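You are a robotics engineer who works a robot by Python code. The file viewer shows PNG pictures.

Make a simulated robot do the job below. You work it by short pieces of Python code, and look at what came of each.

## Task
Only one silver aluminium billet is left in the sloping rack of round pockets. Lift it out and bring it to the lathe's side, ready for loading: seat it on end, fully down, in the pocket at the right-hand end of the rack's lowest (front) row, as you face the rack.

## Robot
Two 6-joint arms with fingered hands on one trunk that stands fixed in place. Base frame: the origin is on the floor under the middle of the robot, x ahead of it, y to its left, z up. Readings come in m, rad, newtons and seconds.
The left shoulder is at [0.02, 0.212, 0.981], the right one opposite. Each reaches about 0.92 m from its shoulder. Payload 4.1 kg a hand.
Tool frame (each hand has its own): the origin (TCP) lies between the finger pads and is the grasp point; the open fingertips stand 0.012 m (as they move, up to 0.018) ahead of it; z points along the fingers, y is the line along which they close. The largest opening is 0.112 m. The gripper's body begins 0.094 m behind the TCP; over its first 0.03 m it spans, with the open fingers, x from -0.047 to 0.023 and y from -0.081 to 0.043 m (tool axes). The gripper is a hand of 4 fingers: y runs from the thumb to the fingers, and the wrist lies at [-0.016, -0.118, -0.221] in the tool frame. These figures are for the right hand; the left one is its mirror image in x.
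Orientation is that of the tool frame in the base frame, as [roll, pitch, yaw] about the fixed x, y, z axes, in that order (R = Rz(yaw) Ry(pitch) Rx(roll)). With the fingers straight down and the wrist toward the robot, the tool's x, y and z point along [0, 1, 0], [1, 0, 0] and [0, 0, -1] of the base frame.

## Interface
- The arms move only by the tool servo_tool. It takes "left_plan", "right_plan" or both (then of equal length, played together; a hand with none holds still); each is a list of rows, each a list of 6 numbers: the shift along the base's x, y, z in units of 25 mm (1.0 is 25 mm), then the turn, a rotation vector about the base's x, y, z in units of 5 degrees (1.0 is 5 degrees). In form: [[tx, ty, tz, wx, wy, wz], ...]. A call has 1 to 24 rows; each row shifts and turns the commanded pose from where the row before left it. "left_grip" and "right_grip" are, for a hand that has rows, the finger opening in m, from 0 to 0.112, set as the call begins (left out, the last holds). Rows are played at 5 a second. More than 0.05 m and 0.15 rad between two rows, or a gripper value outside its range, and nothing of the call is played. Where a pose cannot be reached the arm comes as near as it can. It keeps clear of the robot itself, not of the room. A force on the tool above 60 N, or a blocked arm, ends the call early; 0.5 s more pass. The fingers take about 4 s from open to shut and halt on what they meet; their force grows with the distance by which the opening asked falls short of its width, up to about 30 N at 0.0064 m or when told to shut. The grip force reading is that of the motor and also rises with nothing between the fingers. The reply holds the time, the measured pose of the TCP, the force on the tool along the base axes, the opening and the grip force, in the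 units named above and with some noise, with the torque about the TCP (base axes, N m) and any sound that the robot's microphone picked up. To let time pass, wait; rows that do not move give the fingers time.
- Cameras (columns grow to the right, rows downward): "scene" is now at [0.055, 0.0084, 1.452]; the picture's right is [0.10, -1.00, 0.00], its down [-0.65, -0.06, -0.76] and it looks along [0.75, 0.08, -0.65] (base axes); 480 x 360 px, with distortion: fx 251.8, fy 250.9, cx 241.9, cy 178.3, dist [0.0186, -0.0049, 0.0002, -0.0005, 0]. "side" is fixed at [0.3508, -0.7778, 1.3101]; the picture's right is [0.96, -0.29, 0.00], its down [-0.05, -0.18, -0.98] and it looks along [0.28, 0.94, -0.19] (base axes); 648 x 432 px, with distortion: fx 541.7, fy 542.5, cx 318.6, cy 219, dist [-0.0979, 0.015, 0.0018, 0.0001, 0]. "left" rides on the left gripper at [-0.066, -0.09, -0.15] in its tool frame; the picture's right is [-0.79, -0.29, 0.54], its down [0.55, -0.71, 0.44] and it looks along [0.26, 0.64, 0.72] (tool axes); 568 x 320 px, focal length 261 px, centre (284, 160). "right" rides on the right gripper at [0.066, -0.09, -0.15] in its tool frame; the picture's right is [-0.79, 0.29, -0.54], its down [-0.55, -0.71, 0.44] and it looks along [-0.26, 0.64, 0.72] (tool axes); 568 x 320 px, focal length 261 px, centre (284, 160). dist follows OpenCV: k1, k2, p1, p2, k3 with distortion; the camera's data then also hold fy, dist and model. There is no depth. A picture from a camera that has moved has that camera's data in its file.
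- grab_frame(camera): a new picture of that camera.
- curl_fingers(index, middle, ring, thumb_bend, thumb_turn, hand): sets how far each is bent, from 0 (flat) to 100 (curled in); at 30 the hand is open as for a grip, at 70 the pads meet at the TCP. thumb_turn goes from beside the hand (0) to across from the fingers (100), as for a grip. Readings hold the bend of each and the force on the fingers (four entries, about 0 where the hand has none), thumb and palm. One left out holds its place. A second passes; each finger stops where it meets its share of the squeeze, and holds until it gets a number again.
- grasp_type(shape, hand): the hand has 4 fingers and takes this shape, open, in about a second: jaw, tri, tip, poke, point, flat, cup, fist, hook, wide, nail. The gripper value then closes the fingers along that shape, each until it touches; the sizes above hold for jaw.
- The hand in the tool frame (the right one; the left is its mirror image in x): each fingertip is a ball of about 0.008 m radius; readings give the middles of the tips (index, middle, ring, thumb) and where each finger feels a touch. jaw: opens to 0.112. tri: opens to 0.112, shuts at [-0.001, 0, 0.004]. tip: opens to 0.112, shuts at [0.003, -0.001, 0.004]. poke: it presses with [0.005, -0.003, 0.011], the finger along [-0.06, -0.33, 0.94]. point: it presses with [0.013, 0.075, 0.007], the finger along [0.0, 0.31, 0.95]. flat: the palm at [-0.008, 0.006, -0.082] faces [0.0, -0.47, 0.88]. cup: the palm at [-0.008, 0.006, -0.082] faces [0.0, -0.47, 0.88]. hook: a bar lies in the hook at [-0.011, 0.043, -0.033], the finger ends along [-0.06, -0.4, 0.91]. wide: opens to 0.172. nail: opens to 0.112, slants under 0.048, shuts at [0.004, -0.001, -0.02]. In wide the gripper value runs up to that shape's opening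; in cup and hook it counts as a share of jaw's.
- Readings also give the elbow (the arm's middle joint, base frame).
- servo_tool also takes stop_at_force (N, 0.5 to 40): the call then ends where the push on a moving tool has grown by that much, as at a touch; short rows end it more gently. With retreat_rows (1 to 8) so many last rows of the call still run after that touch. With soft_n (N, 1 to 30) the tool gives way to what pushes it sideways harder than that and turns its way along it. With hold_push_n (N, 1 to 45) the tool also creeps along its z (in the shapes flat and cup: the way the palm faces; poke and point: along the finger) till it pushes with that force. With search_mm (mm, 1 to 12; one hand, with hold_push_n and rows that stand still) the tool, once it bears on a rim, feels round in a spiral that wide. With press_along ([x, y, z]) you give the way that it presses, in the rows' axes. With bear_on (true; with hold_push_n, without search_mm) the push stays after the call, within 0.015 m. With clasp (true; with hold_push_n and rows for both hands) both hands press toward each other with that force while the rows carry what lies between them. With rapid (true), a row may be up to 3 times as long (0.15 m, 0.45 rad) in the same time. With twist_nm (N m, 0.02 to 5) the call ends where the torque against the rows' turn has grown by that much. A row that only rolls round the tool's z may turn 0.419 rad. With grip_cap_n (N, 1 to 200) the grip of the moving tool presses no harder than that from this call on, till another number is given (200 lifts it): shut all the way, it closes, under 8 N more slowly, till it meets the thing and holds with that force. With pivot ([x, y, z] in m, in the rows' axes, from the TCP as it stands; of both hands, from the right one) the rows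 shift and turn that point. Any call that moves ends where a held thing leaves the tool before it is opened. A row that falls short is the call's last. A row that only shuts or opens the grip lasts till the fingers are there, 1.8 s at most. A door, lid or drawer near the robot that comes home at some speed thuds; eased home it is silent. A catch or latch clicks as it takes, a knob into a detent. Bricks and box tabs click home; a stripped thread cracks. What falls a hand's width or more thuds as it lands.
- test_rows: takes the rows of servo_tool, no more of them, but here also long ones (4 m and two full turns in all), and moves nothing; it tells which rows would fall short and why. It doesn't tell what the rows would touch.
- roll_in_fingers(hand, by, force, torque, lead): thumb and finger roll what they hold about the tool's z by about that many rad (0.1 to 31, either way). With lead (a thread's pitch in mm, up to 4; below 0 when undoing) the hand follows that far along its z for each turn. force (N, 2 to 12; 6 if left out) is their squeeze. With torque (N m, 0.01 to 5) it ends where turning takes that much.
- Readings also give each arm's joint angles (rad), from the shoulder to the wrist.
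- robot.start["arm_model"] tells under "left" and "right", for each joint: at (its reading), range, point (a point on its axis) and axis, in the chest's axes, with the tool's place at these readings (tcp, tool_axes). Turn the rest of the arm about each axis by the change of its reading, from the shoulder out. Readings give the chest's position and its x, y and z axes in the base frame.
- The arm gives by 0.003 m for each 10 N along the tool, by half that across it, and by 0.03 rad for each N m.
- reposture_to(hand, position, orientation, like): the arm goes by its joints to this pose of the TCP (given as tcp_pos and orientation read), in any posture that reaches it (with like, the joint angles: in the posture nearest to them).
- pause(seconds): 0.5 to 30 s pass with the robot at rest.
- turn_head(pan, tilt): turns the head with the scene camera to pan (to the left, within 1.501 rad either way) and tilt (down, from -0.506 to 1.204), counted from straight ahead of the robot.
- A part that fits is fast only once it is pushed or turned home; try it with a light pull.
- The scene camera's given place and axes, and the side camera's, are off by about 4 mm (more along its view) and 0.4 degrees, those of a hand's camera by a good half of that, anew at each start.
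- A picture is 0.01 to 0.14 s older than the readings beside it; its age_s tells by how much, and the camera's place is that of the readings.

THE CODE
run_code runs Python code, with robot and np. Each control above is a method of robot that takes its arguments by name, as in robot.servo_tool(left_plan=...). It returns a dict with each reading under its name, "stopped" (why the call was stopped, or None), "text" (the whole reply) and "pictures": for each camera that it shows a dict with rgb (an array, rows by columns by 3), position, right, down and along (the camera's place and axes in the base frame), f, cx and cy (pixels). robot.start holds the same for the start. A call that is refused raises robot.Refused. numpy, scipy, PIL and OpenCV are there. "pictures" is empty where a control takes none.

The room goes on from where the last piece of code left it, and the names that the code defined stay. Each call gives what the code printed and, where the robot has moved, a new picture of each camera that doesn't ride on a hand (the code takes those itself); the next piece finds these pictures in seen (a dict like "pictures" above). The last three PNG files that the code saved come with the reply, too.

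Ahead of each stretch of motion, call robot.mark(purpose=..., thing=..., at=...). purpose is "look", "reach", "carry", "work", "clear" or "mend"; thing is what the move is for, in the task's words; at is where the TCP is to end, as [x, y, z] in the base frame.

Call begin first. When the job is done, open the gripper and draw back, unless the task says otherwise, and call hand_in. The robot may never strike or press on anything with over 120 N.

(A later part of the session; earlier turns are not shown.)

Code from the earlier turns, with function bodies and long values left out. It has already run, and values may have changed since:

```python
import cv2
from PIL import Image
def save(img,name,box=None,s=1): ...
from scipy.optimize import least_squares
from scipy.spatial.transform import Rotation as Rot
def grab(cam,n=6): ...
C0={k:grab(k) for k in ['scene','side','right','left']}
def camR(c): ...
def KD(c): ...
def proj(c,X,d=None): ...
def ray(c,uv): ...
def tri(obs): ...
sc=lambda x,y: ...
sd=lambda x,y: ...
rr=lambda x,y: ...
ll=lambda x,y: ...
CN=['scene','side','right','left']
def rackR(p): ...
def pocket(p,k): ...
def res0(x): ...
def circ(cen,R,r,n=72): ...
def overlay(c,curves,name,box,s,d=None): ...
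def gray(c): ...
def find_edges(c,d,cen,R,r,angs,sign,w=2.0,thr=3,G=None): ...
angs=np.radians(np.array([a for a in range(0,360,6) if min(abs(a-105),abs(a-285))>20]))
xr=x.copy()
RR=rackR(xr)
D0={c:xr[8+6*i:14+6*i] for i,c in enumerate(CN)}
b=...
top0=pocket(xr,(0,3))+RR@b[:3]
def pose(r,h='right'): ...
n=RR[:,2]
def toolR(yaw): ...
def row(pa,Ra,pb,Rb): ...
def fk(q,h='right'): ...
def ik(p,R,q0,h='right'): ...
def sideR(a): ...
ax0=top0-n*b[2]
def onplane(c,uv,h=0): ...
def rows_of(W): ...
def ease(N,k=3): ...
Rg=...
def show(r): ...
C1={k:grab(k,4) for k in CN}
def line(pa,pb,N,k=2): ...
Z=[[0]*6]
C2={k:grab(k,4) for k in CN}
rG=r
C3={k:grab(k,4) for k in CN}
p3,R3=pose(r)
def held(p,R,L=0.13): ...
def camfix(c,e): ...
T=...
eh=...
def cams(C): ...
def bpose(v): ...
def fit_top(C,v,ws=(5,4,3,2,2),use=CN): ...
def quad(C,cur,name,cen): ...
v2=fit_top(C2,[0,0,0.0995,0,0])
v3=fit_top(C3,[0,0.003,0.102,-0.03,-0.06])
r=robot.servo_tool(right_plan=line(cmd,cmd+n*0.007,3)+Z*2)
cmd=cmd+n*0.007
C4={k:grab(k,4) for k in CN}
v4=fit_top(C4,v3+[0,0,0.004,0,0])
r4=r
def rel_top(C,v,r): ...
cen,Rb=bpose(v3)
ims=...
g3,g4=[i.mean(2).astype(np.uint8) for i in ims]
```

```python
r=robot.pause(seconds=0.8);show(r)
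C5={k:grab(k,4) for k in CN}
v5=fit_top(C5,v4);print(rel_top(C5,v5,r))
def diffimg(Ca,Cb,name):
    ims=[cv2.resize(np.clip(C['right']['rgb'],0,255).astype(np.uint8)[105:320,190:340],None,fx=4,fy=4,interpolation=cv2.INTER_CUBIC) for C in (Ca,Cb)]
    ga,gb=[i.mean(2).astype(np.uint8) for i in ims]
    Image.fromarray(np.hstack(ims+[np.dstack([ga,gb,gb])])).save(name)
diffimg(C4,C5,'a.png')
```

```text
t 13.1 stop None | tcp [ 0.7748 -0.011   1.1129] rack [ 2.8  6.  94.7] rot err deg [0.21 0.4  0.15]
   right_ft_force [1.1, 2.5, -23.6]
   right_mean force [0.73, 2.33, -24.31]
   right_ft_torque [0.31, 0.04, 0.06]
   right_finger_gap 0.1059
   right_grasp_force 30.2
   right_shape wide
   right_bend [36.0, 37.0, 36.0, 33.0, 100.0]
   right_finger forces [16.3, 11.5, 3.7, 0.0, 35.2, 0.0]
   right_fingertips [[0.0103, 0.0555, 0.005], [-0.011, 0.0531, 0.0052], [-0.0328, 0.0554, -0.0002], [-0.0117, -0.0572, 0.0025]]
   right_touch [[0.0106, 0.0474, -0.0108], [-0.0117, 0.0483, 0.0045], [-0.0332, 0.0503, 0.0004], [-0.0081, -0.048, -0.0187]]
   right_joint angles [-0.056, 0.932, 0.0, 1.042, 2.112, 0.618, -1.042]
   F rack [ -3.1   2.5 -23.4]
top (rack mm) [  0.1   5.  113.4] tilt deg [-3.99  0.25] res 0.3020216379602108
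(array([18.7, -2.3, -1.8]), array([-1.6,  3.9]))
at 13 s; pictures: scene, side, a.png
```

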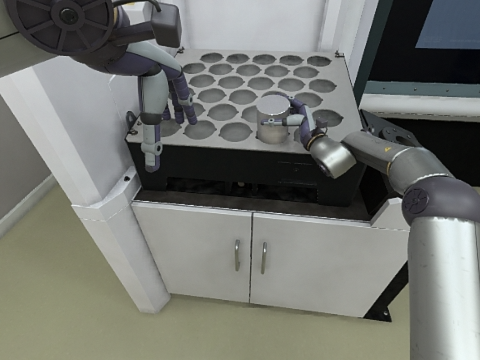

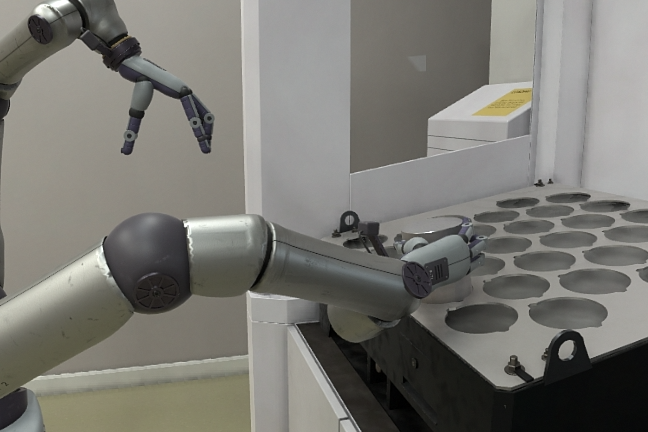

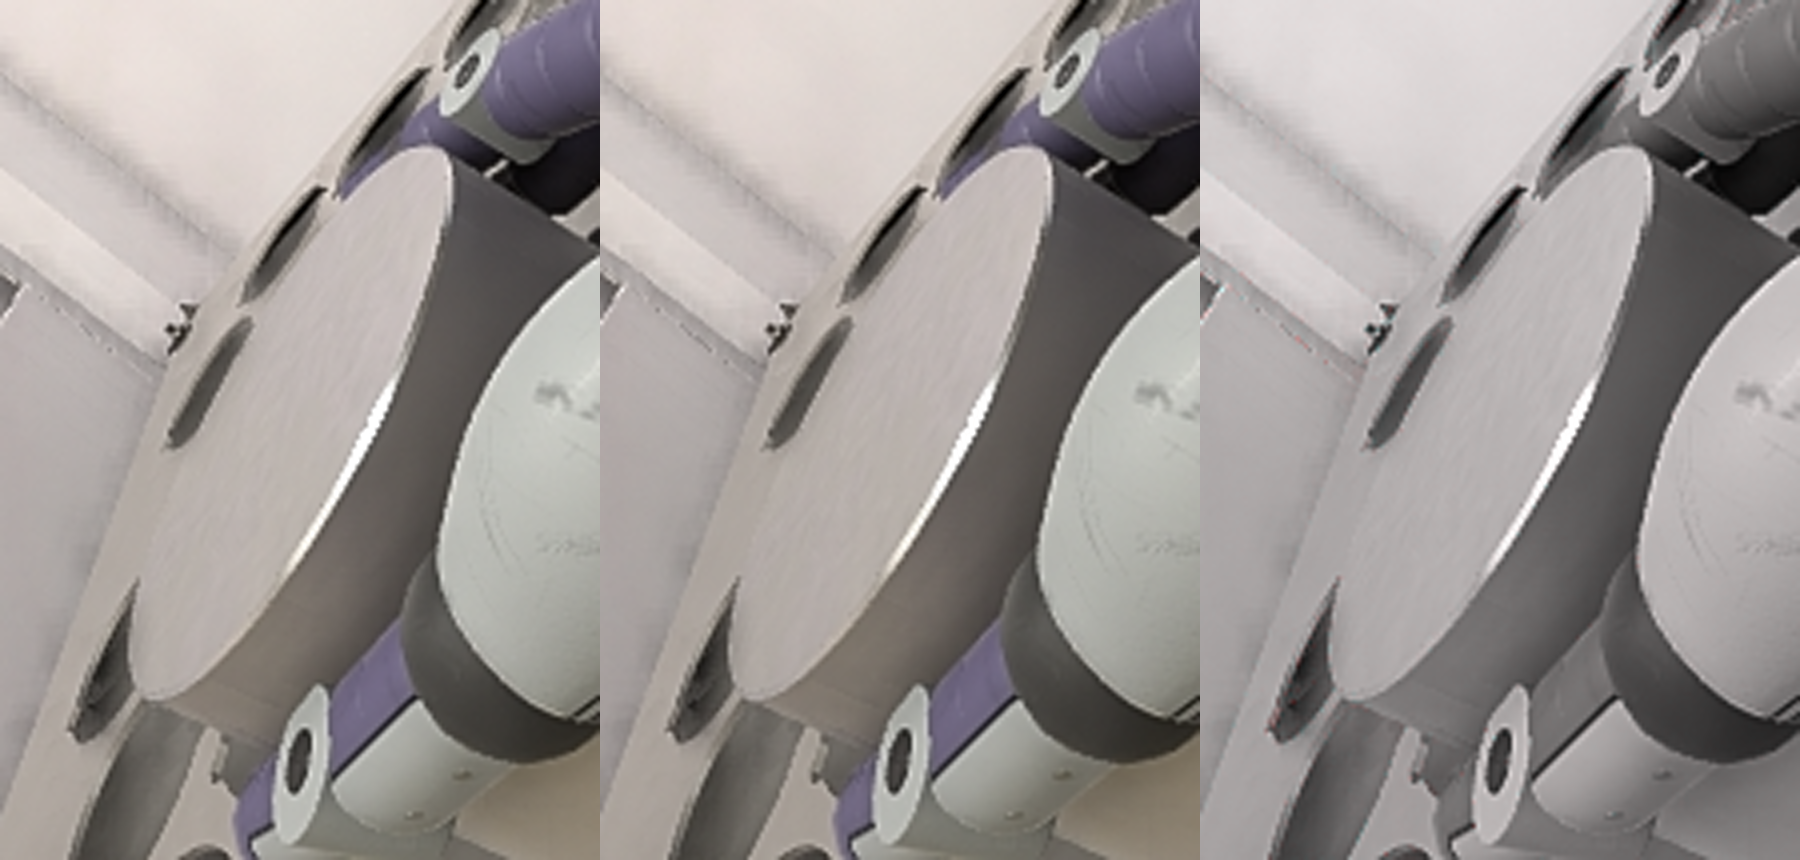

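```python
Rc=Rg.copy()
def move(dp_rack,rv_rack_deg,piv,N,k=2,still=0,**kw):
    """shift point piv (base) by dp (rack axes, m) and turn about it"""
    global cmd,Rc
    p,_=pose(r);rv=RR@np.radians(rv_rack_deg);dp=RR@np.array(dp_rack,float)
    W=[(cmd+dp*s+(Rot.from_rotvec(rv*s).as_matrix()-np.eye(3))@(p-piv),Rot.from_rotvec(rv*s).as_matrix()@Rc) for s in ease(N,k)]
    out=robot.servo_tool(right_plan=rows_of(W)+Z*still,**kw);cmd,Rc=W[-1];return out
def predict(v,ra,rb):
    pa,Ra=pose(ra);pb,Rb_=pose(rb);M=Rb_@Ra.T;cen,Rb=bpose(v)
    a=(M@Rb[:,2])@RR
    return np.r_[(pb+M@(cen-pa)-ax0)@RR,-a[1],a[0]]
r5=r
r=move([0.0007,0.002,0],[3.7,-0.3,0],ax0,5,still=2);show(r)
C6={k:grab(k,4) for k in CN};r6=r
vp=predict(v5,r5,r);print('pred',vp[:3]*1000,np.degrees(vp[3:]))
v6=fit_top(C6,vp);print(rel_top(C6,v6,r))
cen,Rb=bpose(v6);quad(C6,[circ(cen,Rb,b[3]),circ(cen-Rb[:,2]*.11,Rb,.05)],'a.png',cen-n*.05)
diffimg(C5,C6,'b.png')
```

```text
t 14.6 stop None | tcp [ 0.7738 -0.0138  1.1134] rack [ 1.9  3.2 95.3] rot err deg [3.95 0.26 0.99]
   right_ft_force [-0.3, 2.7, -23.5]
   right_mean force [0.47, 2.11, -24.7]
   right_ft_torque [0.29, 0.13, 0.03]
   right_finger_gap 0.1058
   right_grasp_force 30.5
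   right_shape wide
   right_bend [36.0, 38.0, 36.0, 33.0, 100.0]
   right_finger forces [15.7, 11.0, 3.7, 0.0, 34.9, 0.0]
   right_fingertips [[0.0109, 0.0543, 0.0047], [-0.011, 0.0531, 0.0052], [-0.0328, 0.0554, -0.0002], [-0.0127, -0.0582, 0.0018]]
   right_touch [[0.0109, 0.0474, -0.0105], [-0.0107, 0.0472, 0.0036], [-0.0339, 0.0504, -0.0012], [-0.0089, -0.0474, -0.0186]]
   right_joint angles [-0.042, 0.948, 0.0, 1.042, 2.142, 0.67, -1.023]
   right joints allow a turn about the tool's z of [0.175, -0.873]
   F rack [ -4.4   2.7 -23.1]
pred [ -0.75937538   0.94635478 113.99367248] [-0.15826516  0.18961607]
top (rack mm) [ -1.2   0.1 113.8] tilt deg [-1.26  0.18] res 0.3312710687915992
(array([18.6, -2.5, -2.7]), array([-2. ,  4.9]))
at 15 s; pictures: scene, side, a.png, b.png
```

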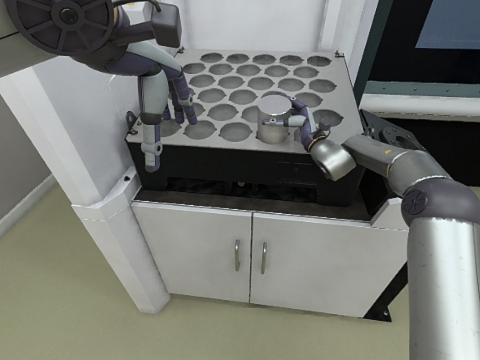

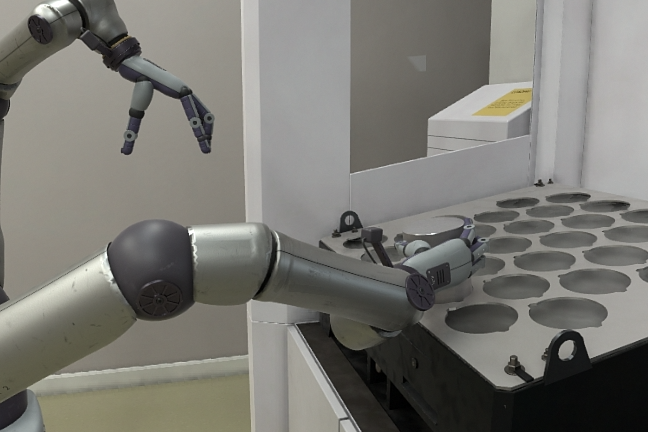

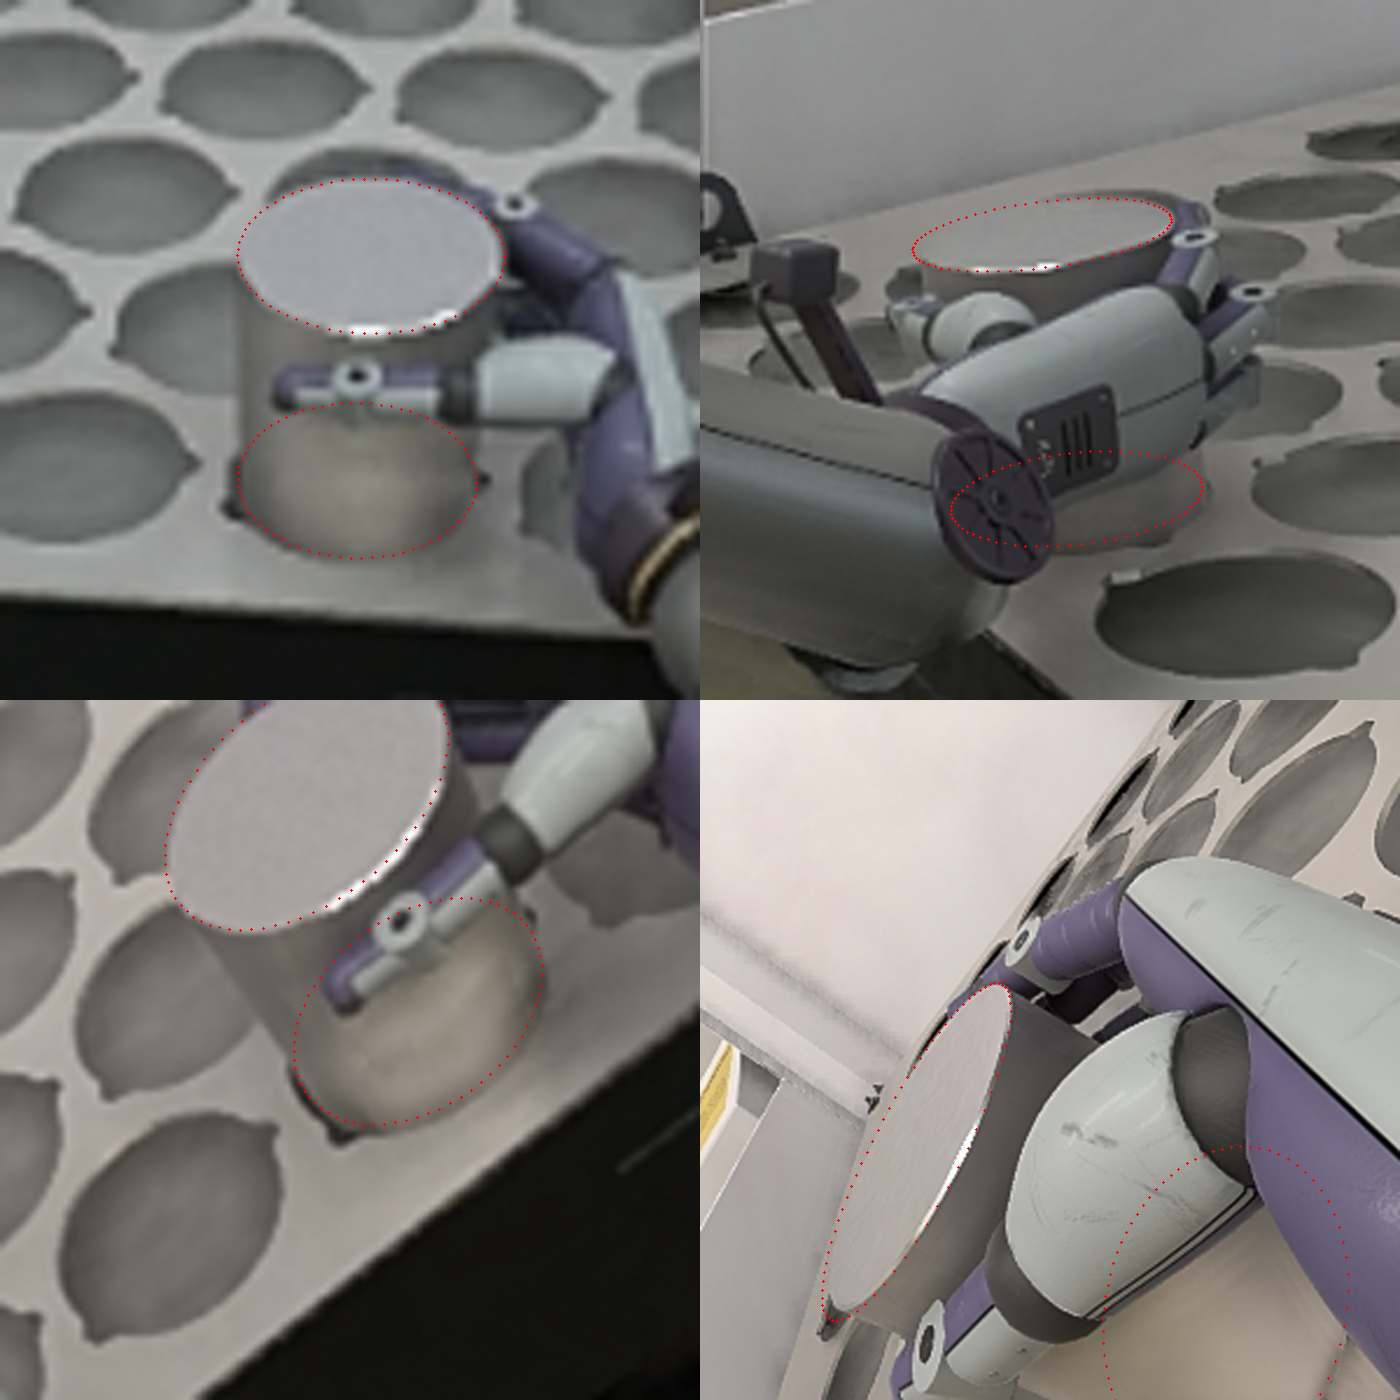

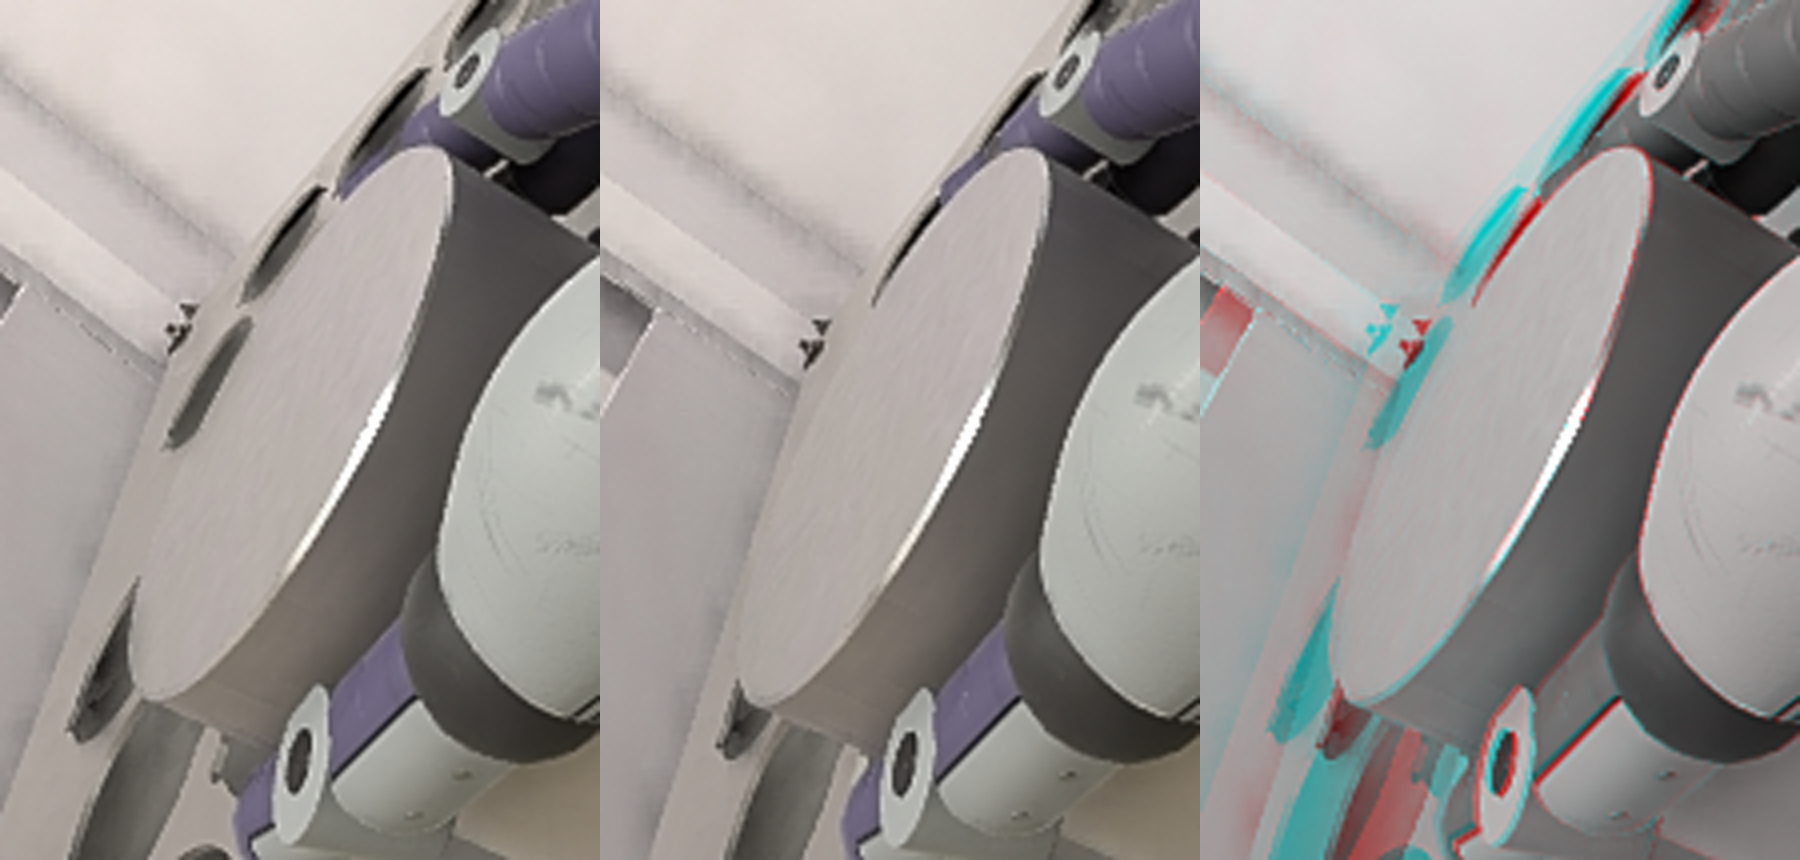

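```python
r=move([0.001,0.005,0.001],[0,0,0],ax0,4,still=2);show(r)
C7={k:grab(k,4) for k in CN};r7=r
vp=predict(v6,r6,r);print('pred',vp[:3]*1000,np.degrees(vp[3:]))
v7=fit_top(C7,vp);print(rel_top(C7,v7,r))
cen,Rb=bpose(v7);quad(C7,[circ(cen,Rb,b[3]),circ(cen-Rb[:,2]*.11,Rb,.05)],'a.png',cen-n*.05)
diffimg(C6,C7,'b.png')
```

```text
t 16.6 stop None | tcp [ 0.7752 -0.0111  1.1176] rack [ 4.   5.9 99.2] rot err deg [3.82 0.27 0.98]
   right_ft_force [0.4, 0.4, -24.0]
   right_mean force [-0.11, 0.66, -25.09]
   right_ft_torque [0.2, 0.12, 0.03]
   right_finger_gap 0.1058
   right_grasp_force 30.2
   right_shape wide
   right_bend [36.0, 37.0, 36.0, 33.0, 100.0]
   right_finger forces [15.2, 11.3, 3.7, 0.0, 34.6, 0.0]
   right_fingertips [[0.0109, 0.0543, 0.0047], [-0.011, 0.0531, 0.0052], [-0.0328, 0.0554, -0.0002], [-0.0155, -0.0573, 0.002]]
   right_touch [[0.0103, 0.0474, -0.0108], [-0.011, 0.0472, 0.0041], [-0.0345, 0.0499, -0.0003], [-0.0105, -0.0483, -0.019]]
   right_joint angles [-0.051, 0.948, 0.0, 1.035, 2.143, 0.658, -1.023]
   right joints allow a turn about the tool's z of [0.175, -0.873]
   F rack [ -3.8   0.4 -23.7]
pred [  0.84151704   2.90931364 117.75560887] [-1.3849513   0.18842246]
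top (rack mm) [ -0.1   4.9 114.8] tilt deg [-4.56 -0.26] res 0.36548518687978176
(array([15.5, -3.9, -1.4]), array([-3.4,  7.7]))
at 17 s; pictures: scene, side, a.png, b.png
```

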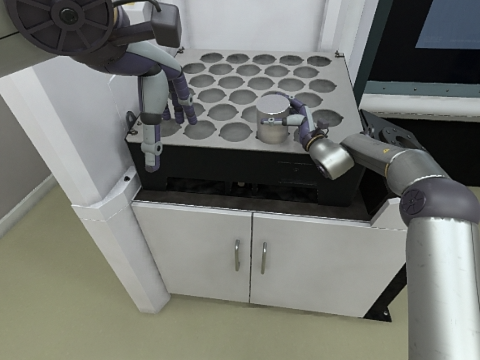

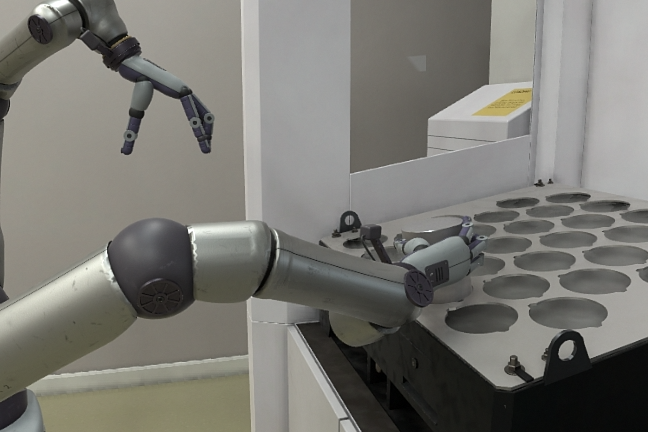

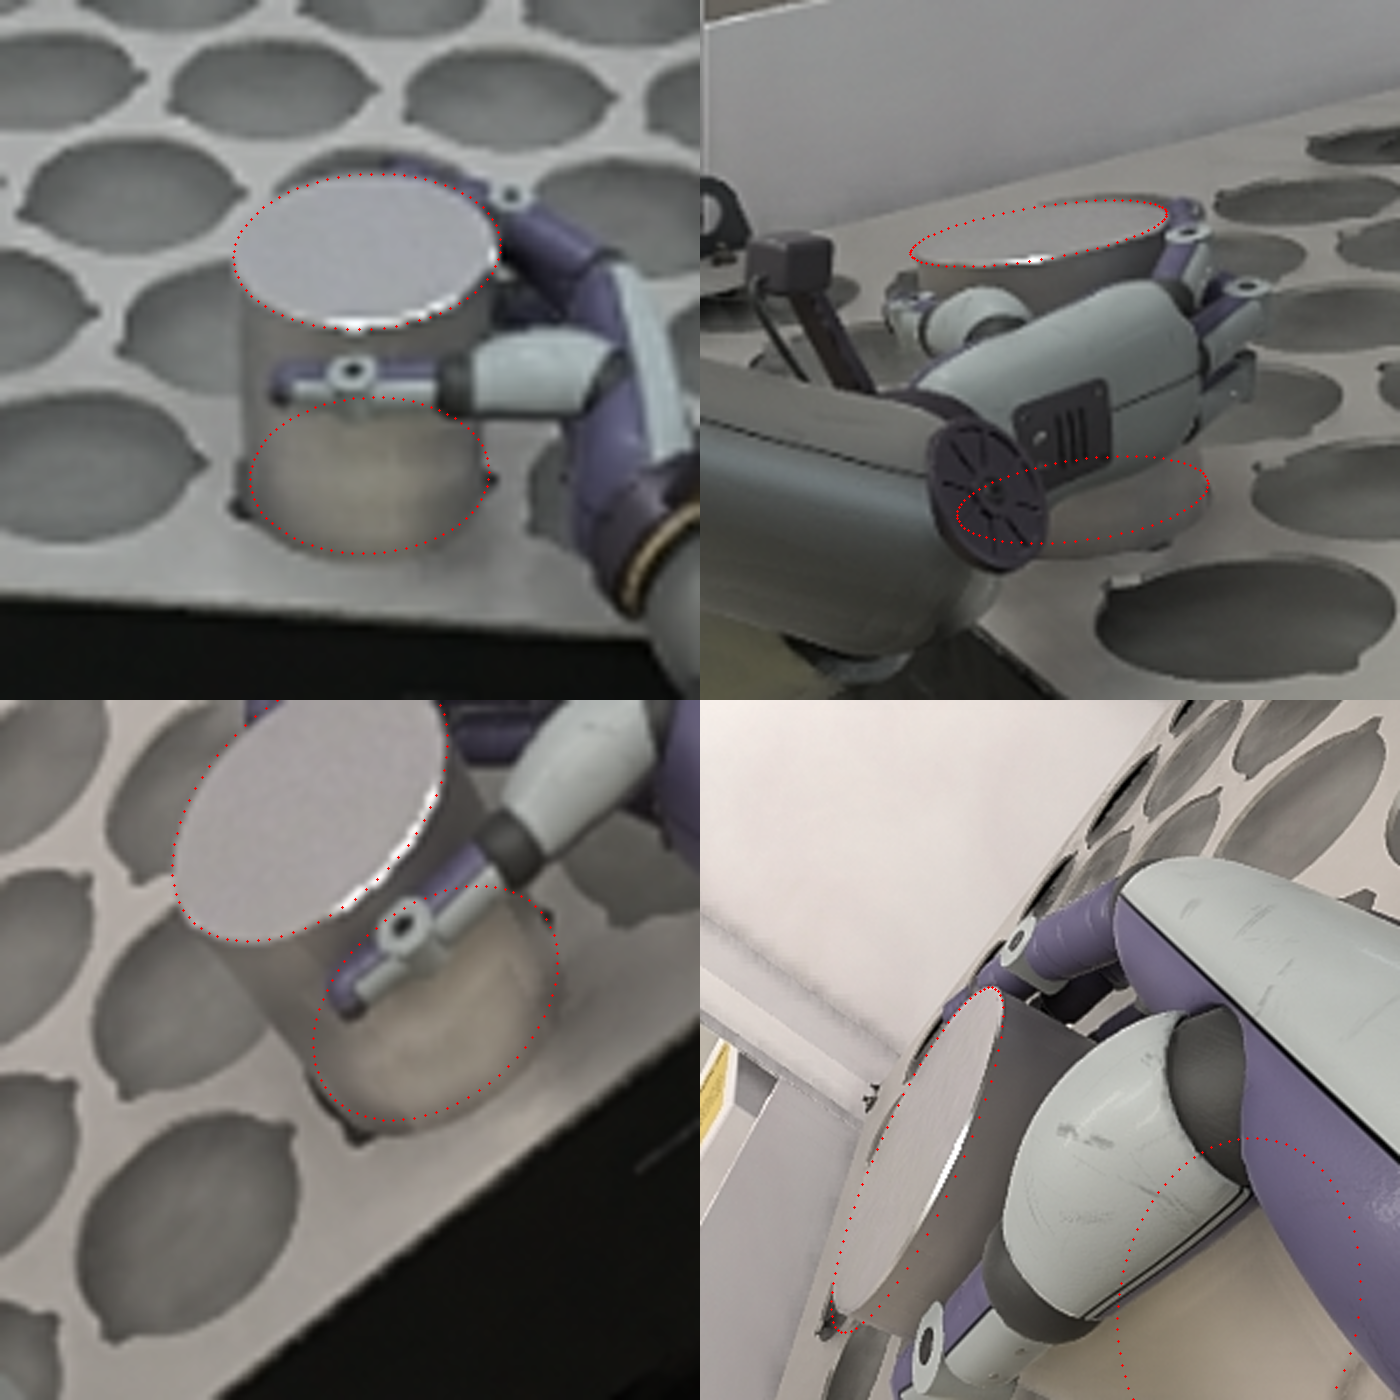

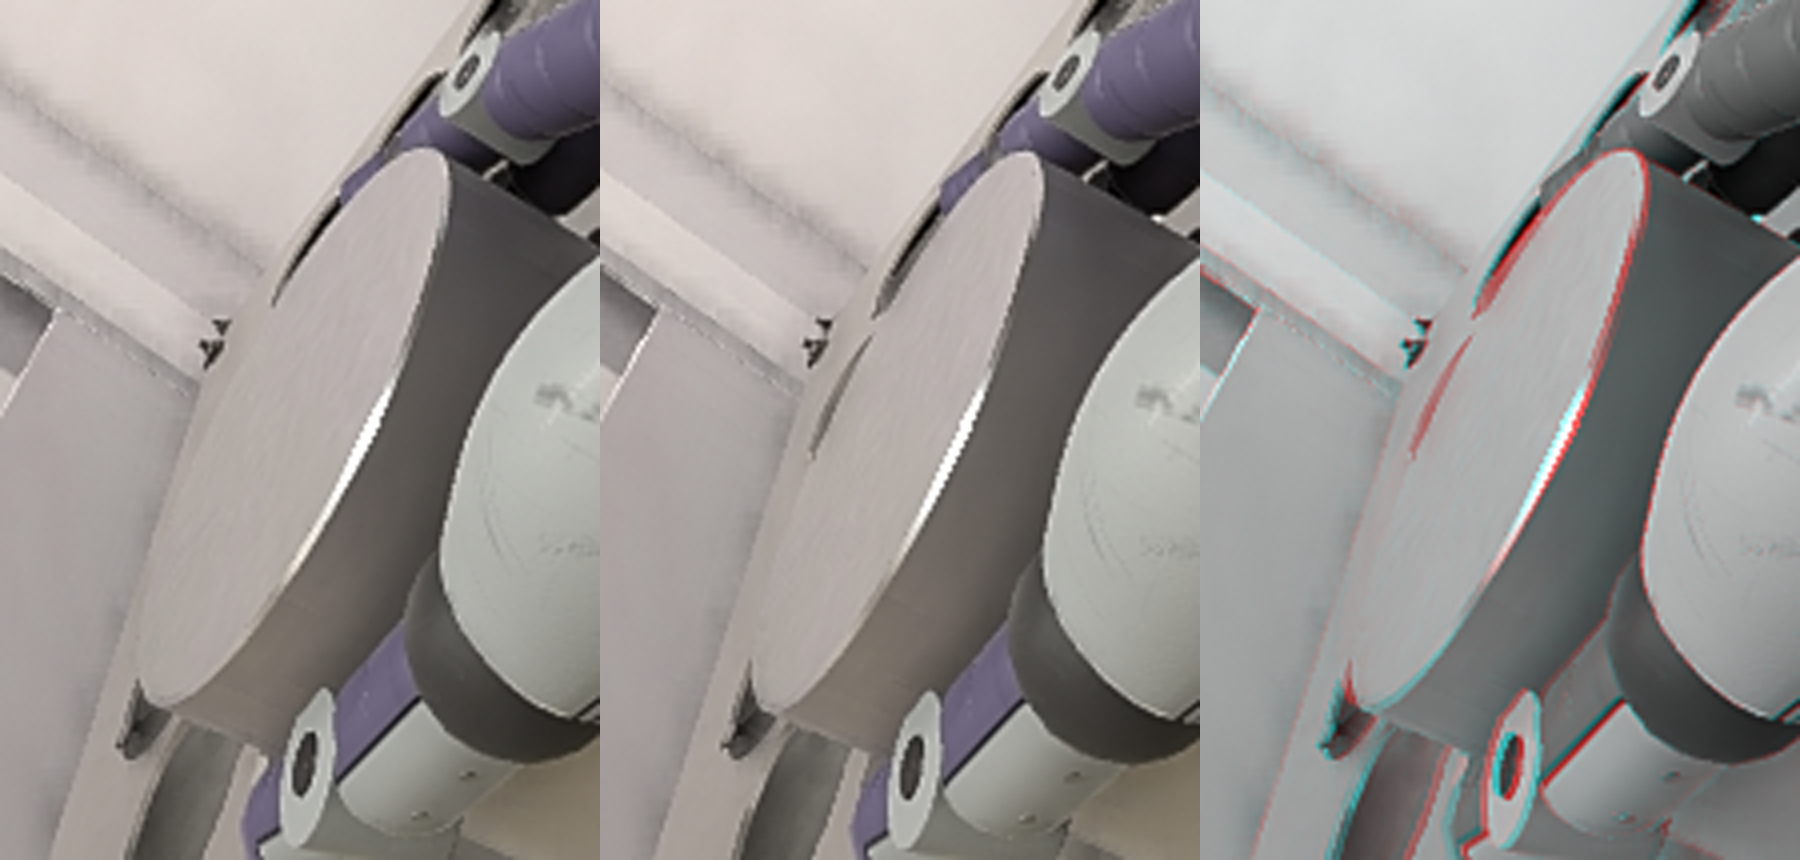

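```python
r=move([0,0.002,0.025],[0,0,0],ax0,8,k=3,still=2);show(r)
C8={k:grab(k,4) for k in CN};r8=r
vp=predict(v7,r7,r);print('pred',vp[:3]*1000,np.degrees(vp[3:]))
v8=fit_top(C8,vp);print(rel_top(C8,v8,r))
cen,Rb=bpose(v8);quad(C8,[circ(cen,Rb,b[3]),circ(cen-Rb[:,2]*.118,Rb,.05)],'a.png',cen-n*.06)
quad(C8,[],'c.png',cen-n*.08)
diffimg(C7,C8,'b.png')
```

```text
t 18.6 stop None | tcp [ 0.7715 -0.011   1.1418] rack [  4.5   5.9 123.7] rot err deg [ 3.37 -0.02  0.6 ]
   right_ft_force [-0.2, -1.3, -25.1]
   right_mean force [-0.09, 0.29, -24.28]
   right_ft_torque [0.13, 0.11, 0.03]
   right_finger_gap 0.1058
   right_grasp_force 30.1
   right_shape wide
   right_bend [36.0, 37.0, 37.0, 33.0, 100.0]
   right_finger forces [15.0, 11.2, 3.7, 0.0, 34.1, 0.0]
   right_fingertips [[0.011, 0.0539, 0.0063], [-0.011, 0.0531, 0.0052], [-0.0328, 0.0554, -0.0002], [-0.0155, -0.0573, 0.002]]
   right_touch [[0.0113, 0.0459, -0.0107], [-0.0113, 0.048, 0.0046], [-0.0347, 0.0499, -0.0019], [-0.0102, -0.0481, -0.0186]]
   right_joint angles [-0.07, 0.906, 0.0, 1.035, 2.119, 0.616, -0.99]
   right joints allow a turn about the tool's z of [0.175, -1.047]
   F rack [ -4.5  -1.3 -24.7]
pred [  0.36681548   5.0306827  139.22773063] [-5.0600819 -0.5281857]
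top (rack mm) [  1.4   7.  138.7] tilt deg [-7.12  1.91] res 0.2906343897156611
(array([14.9, -3.6,  0.8]), array([-1.8, 10.5]))
at 19 s; pictures: scene, side, a.png, c.png, b.png
```

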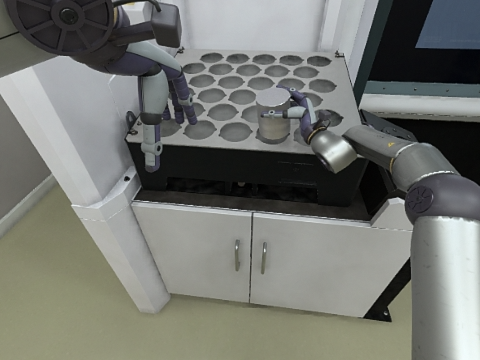

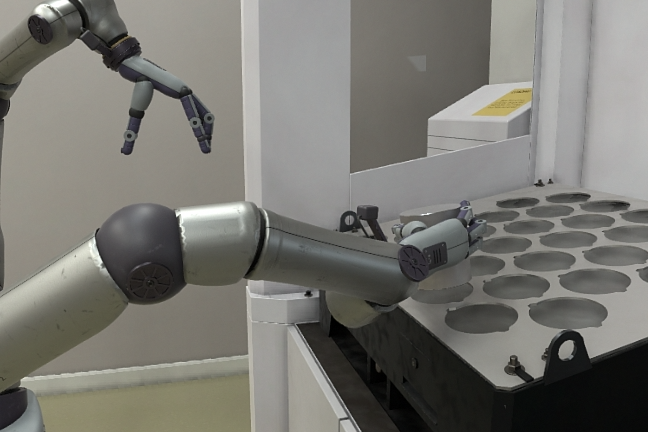

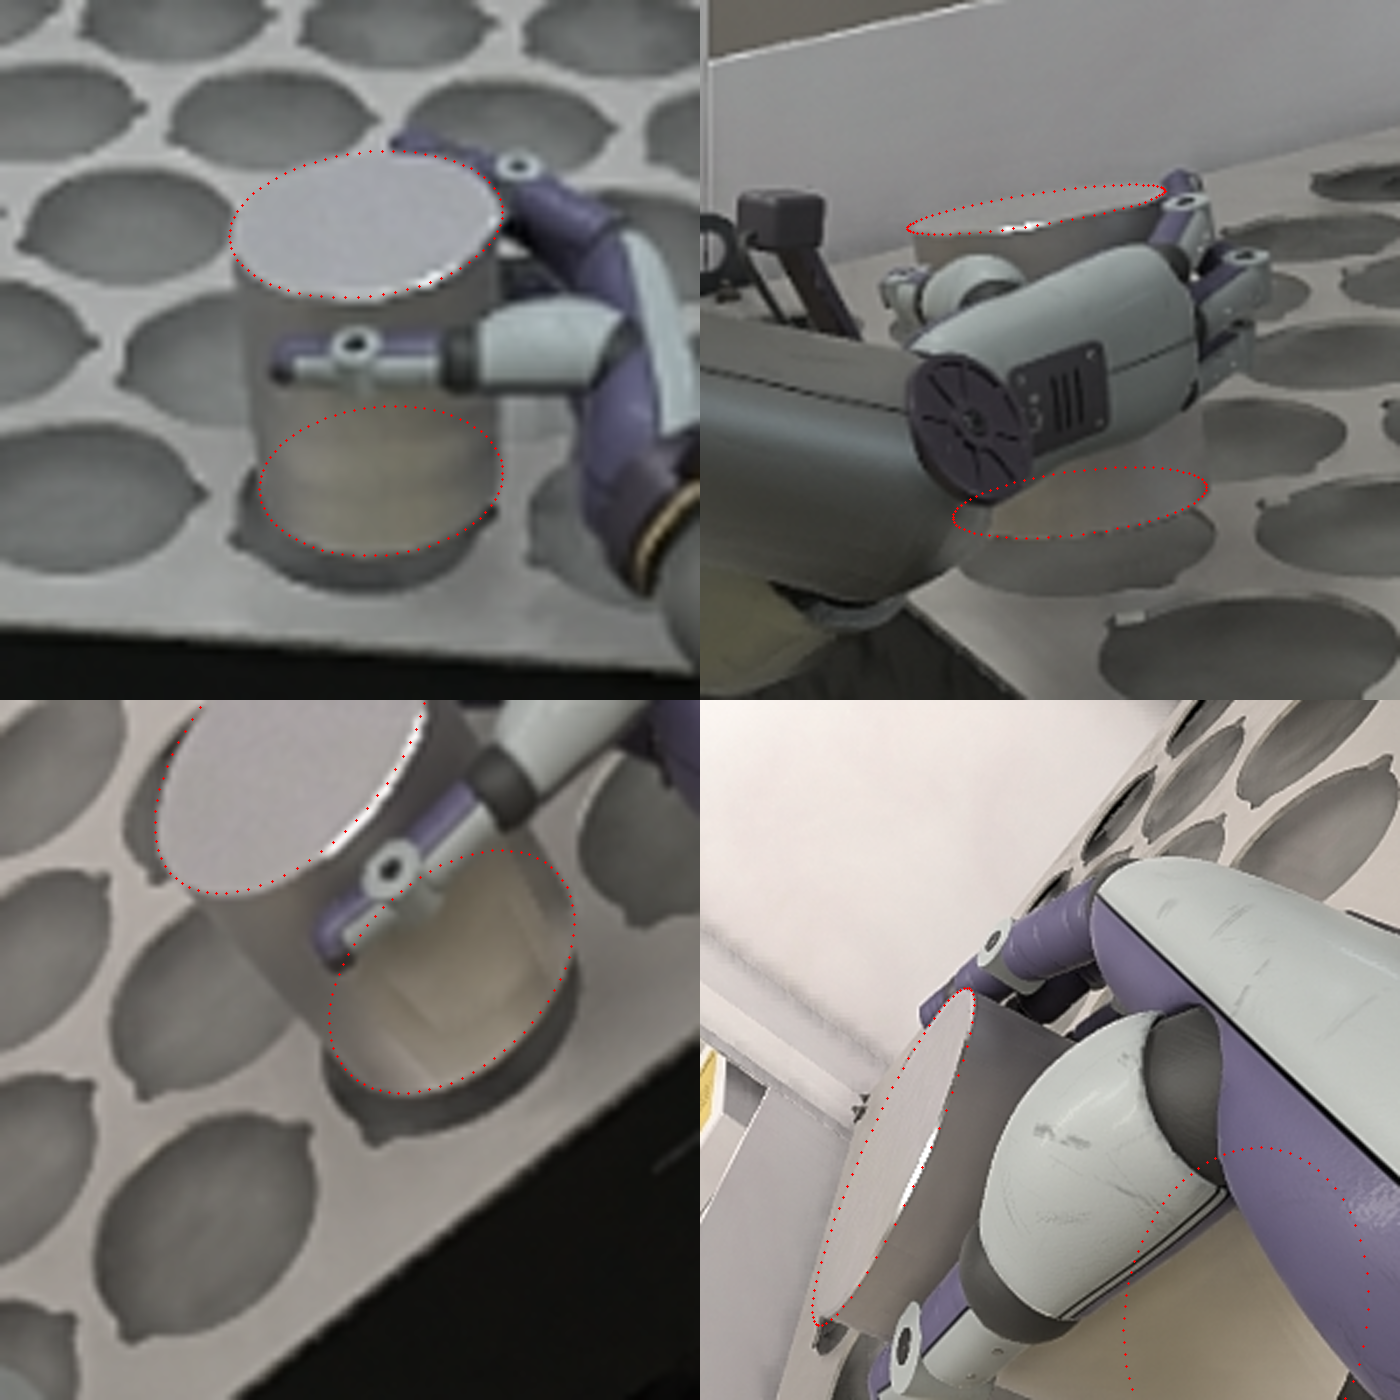

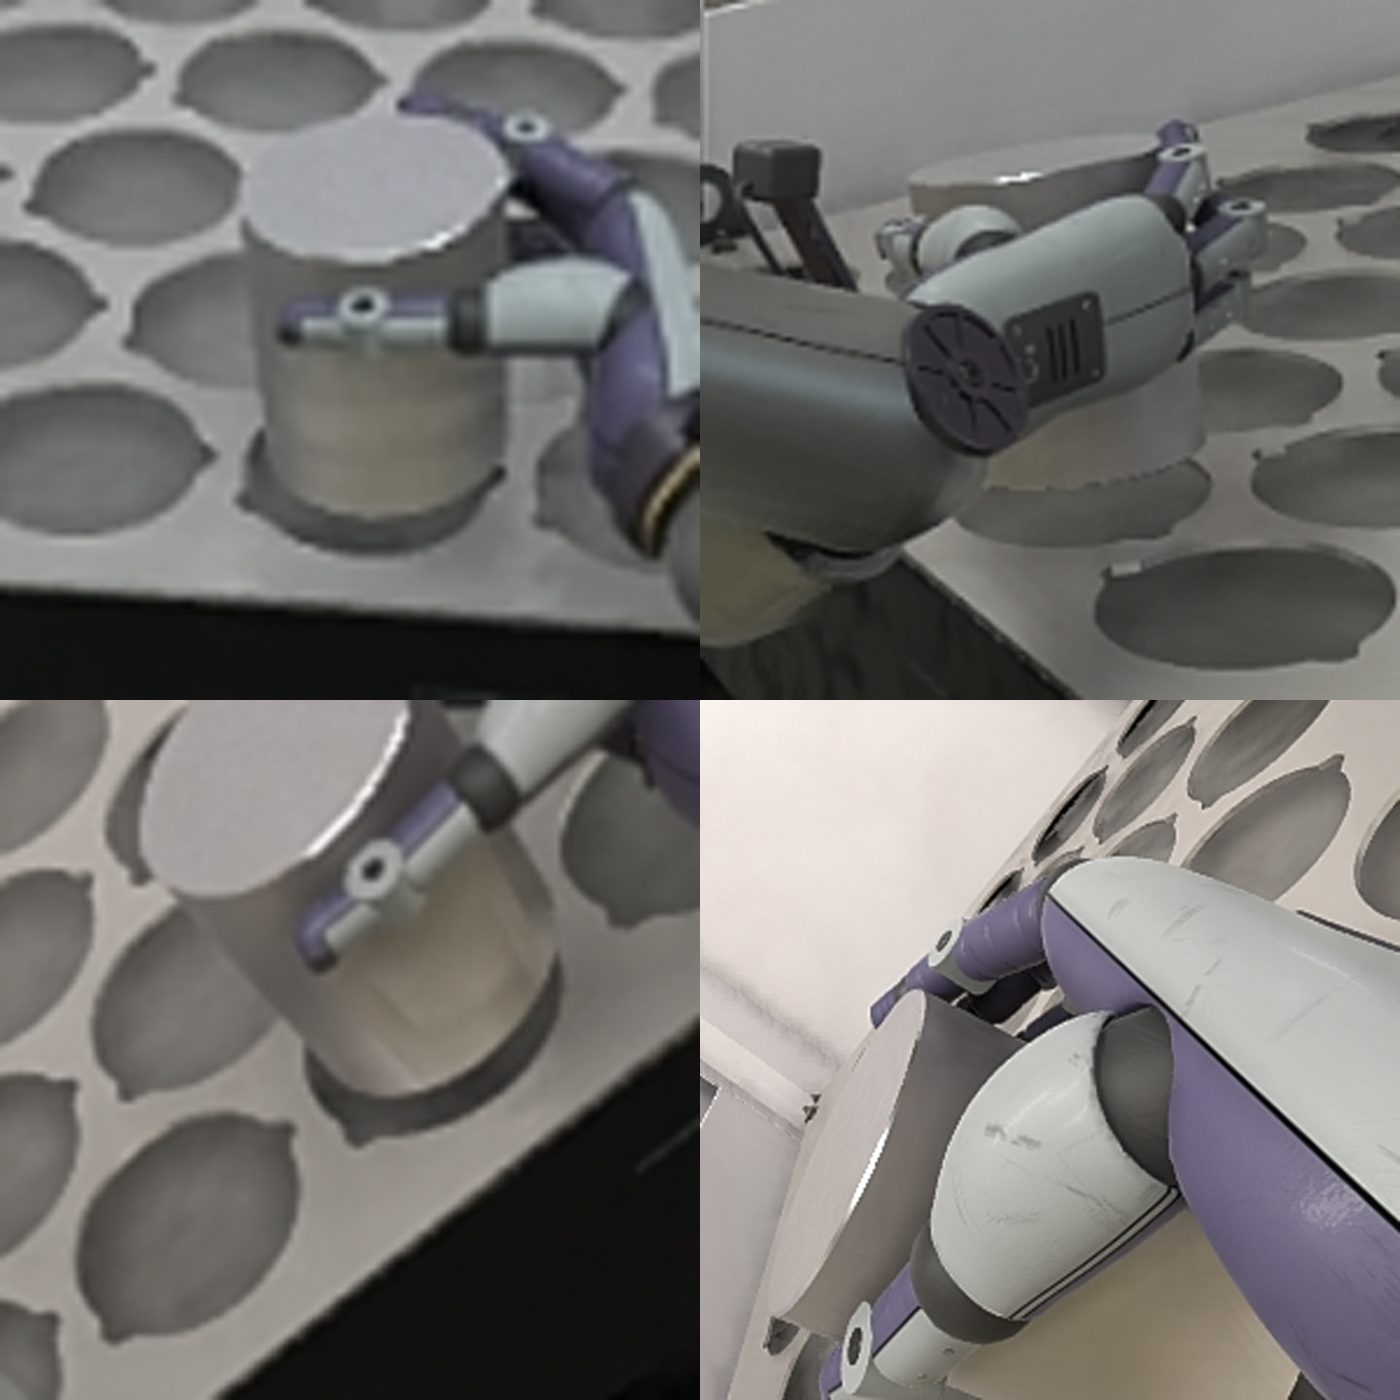

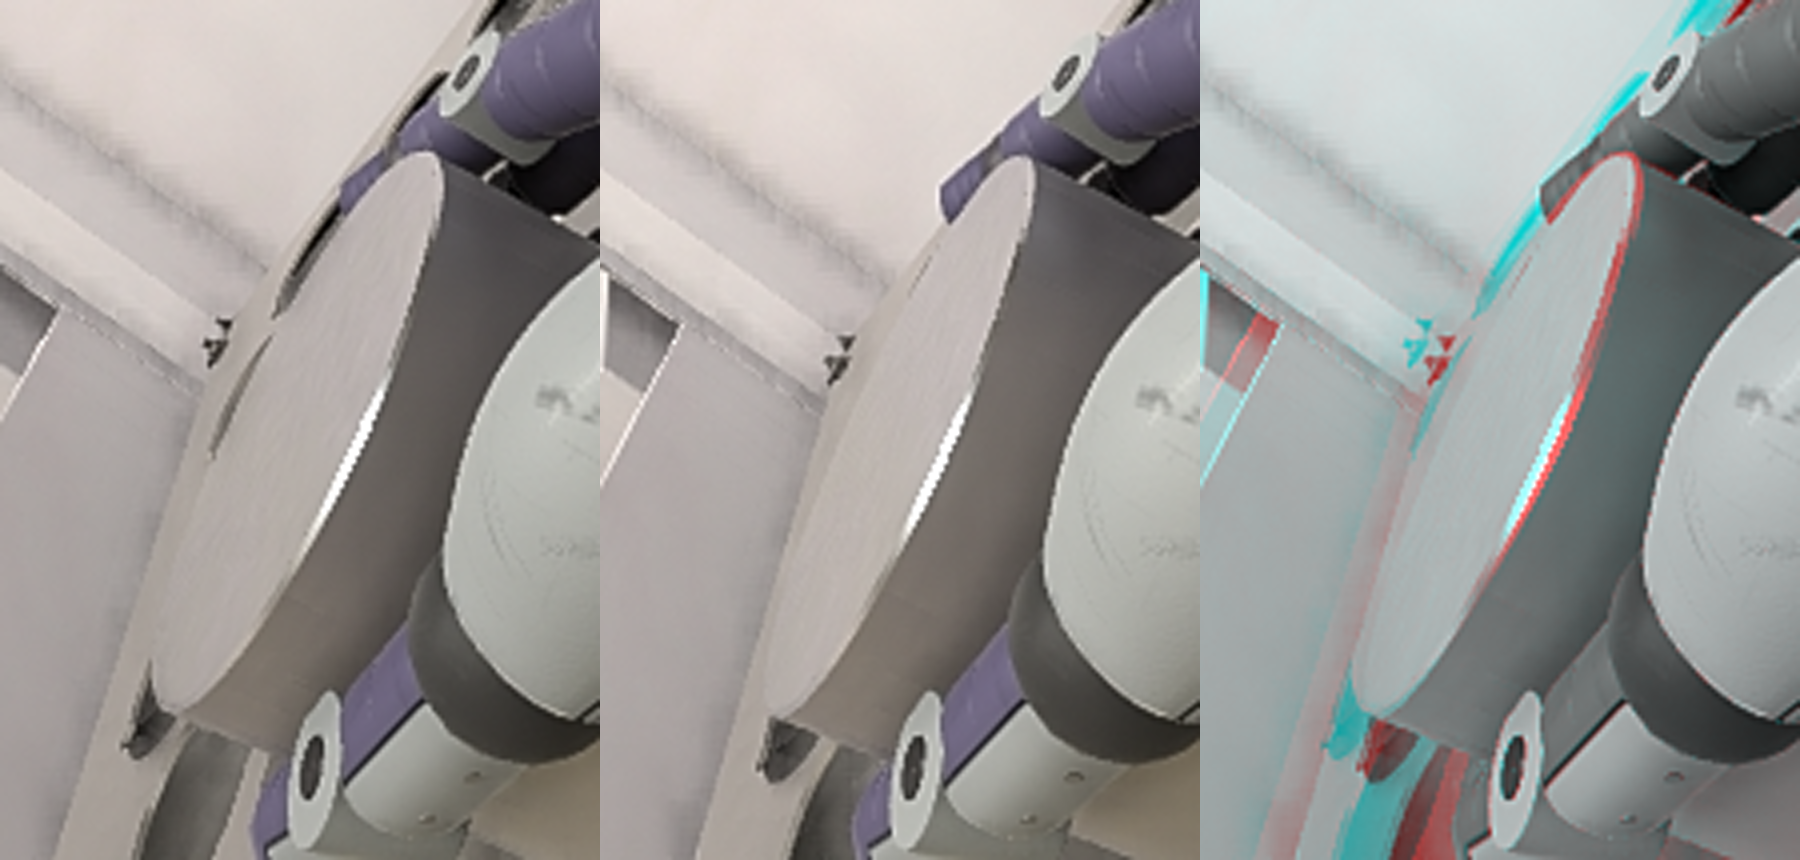

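```python
tgt=(pocket(xr,(0,4))-ax0)@RR
def foot(v,L=0.118):
    cen,Rb=bpose(v);return (cen-Rb[:,2]*L-ax0)@RR
dp=tgt+[0,-0.0007,0]-foot(v8);dp[2]=-0.002;print(foot(v8),dp)
r=move(dp,[0,0,0],ax0,15,k=5,still=1);show(r)
C9={k:grab(k,4) for k in CN};r9=r
vp=predict(v8,r8,r);print('pred',vp[:3]*1000,np.degrees(vp[3:]))
v9=fit_top(C9,vp,use=['scene','side','right']);print(rel_top(C9,v9,r),'foot-tgt',(foot(v9)-tgt)*1000)
cen,Rb=bpose(v9);quad(C9,[circ(cen,Rb,b[3]),circ(cen-Rb[:,2]*.118,Rb,.05),circ(pocket(xr,(0,4)),RR,xr[32],36)],'a.png',cen-n*.06)
quad(C9,[],'c.png',cen-n*.06)
diffimg(C8,C9,'b.png')
```

```text
[-0.002536   -0.00763655  0.02165672] [ 0.00305896 -0.1156394  -0.002     ]
t 22.0 stop None | tcp [ 0.771  -0.1253  1.1409] rack [   6.5 -108.4  122.5] rot err deg [3.46 0.01 0.61]
   right_ft_force [0.1, 0.4, -25.4]
   right_ft_torque [0.14, 0.14, 0.03]
   right_finger_gap 0.1058
   right_grasp_force 29.8
   right_shape wide
   right_bend [36.0, 37.0, 37.0, 33.0, 100.0]
   right_finger forces [15.0, 11.3, 3.6, 0.1, 33.9, 0.0]
   right_fingertips [[0.011, 0.0539, 0.0063], [-0.011, 0.0531, 0.0052], [-0.0328, 0.0554, -0.0002], [-0.0155, -0.0573, 0.002]]
   right_touch [[0.0108, 0.0464, -0.0104], [-0.0103, 0.0473, 0.0041], [-0.0335, 0.0502, -0.0015], [-0.0098, -0.0483, -0.0187]]
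   right_joint angles [0.096, 0.85, 0.0, 0.99, 1.868, 0.721, -0.737]
   right joints allow a turn about the tool's z of [0.349, -0.873]
   F rack [ -4.3   0.4 -25. ]
pred [   3.39506287 -107.32431438  137.4467437 ] [-7.00861378  1.93737483]
top (rack mm) [   4.  -107.4  135.9] tilt deg [-7.83  1.9 ] res 0.2998857774283651
(array([13.3, -2.9,  0.8]), array([-2.2, 11.2])) foot-tgt [-0.36929229 -0.93530267 19.03634933]
at 22 s; pictures: scene, side, a.png, c.png, b.png
```

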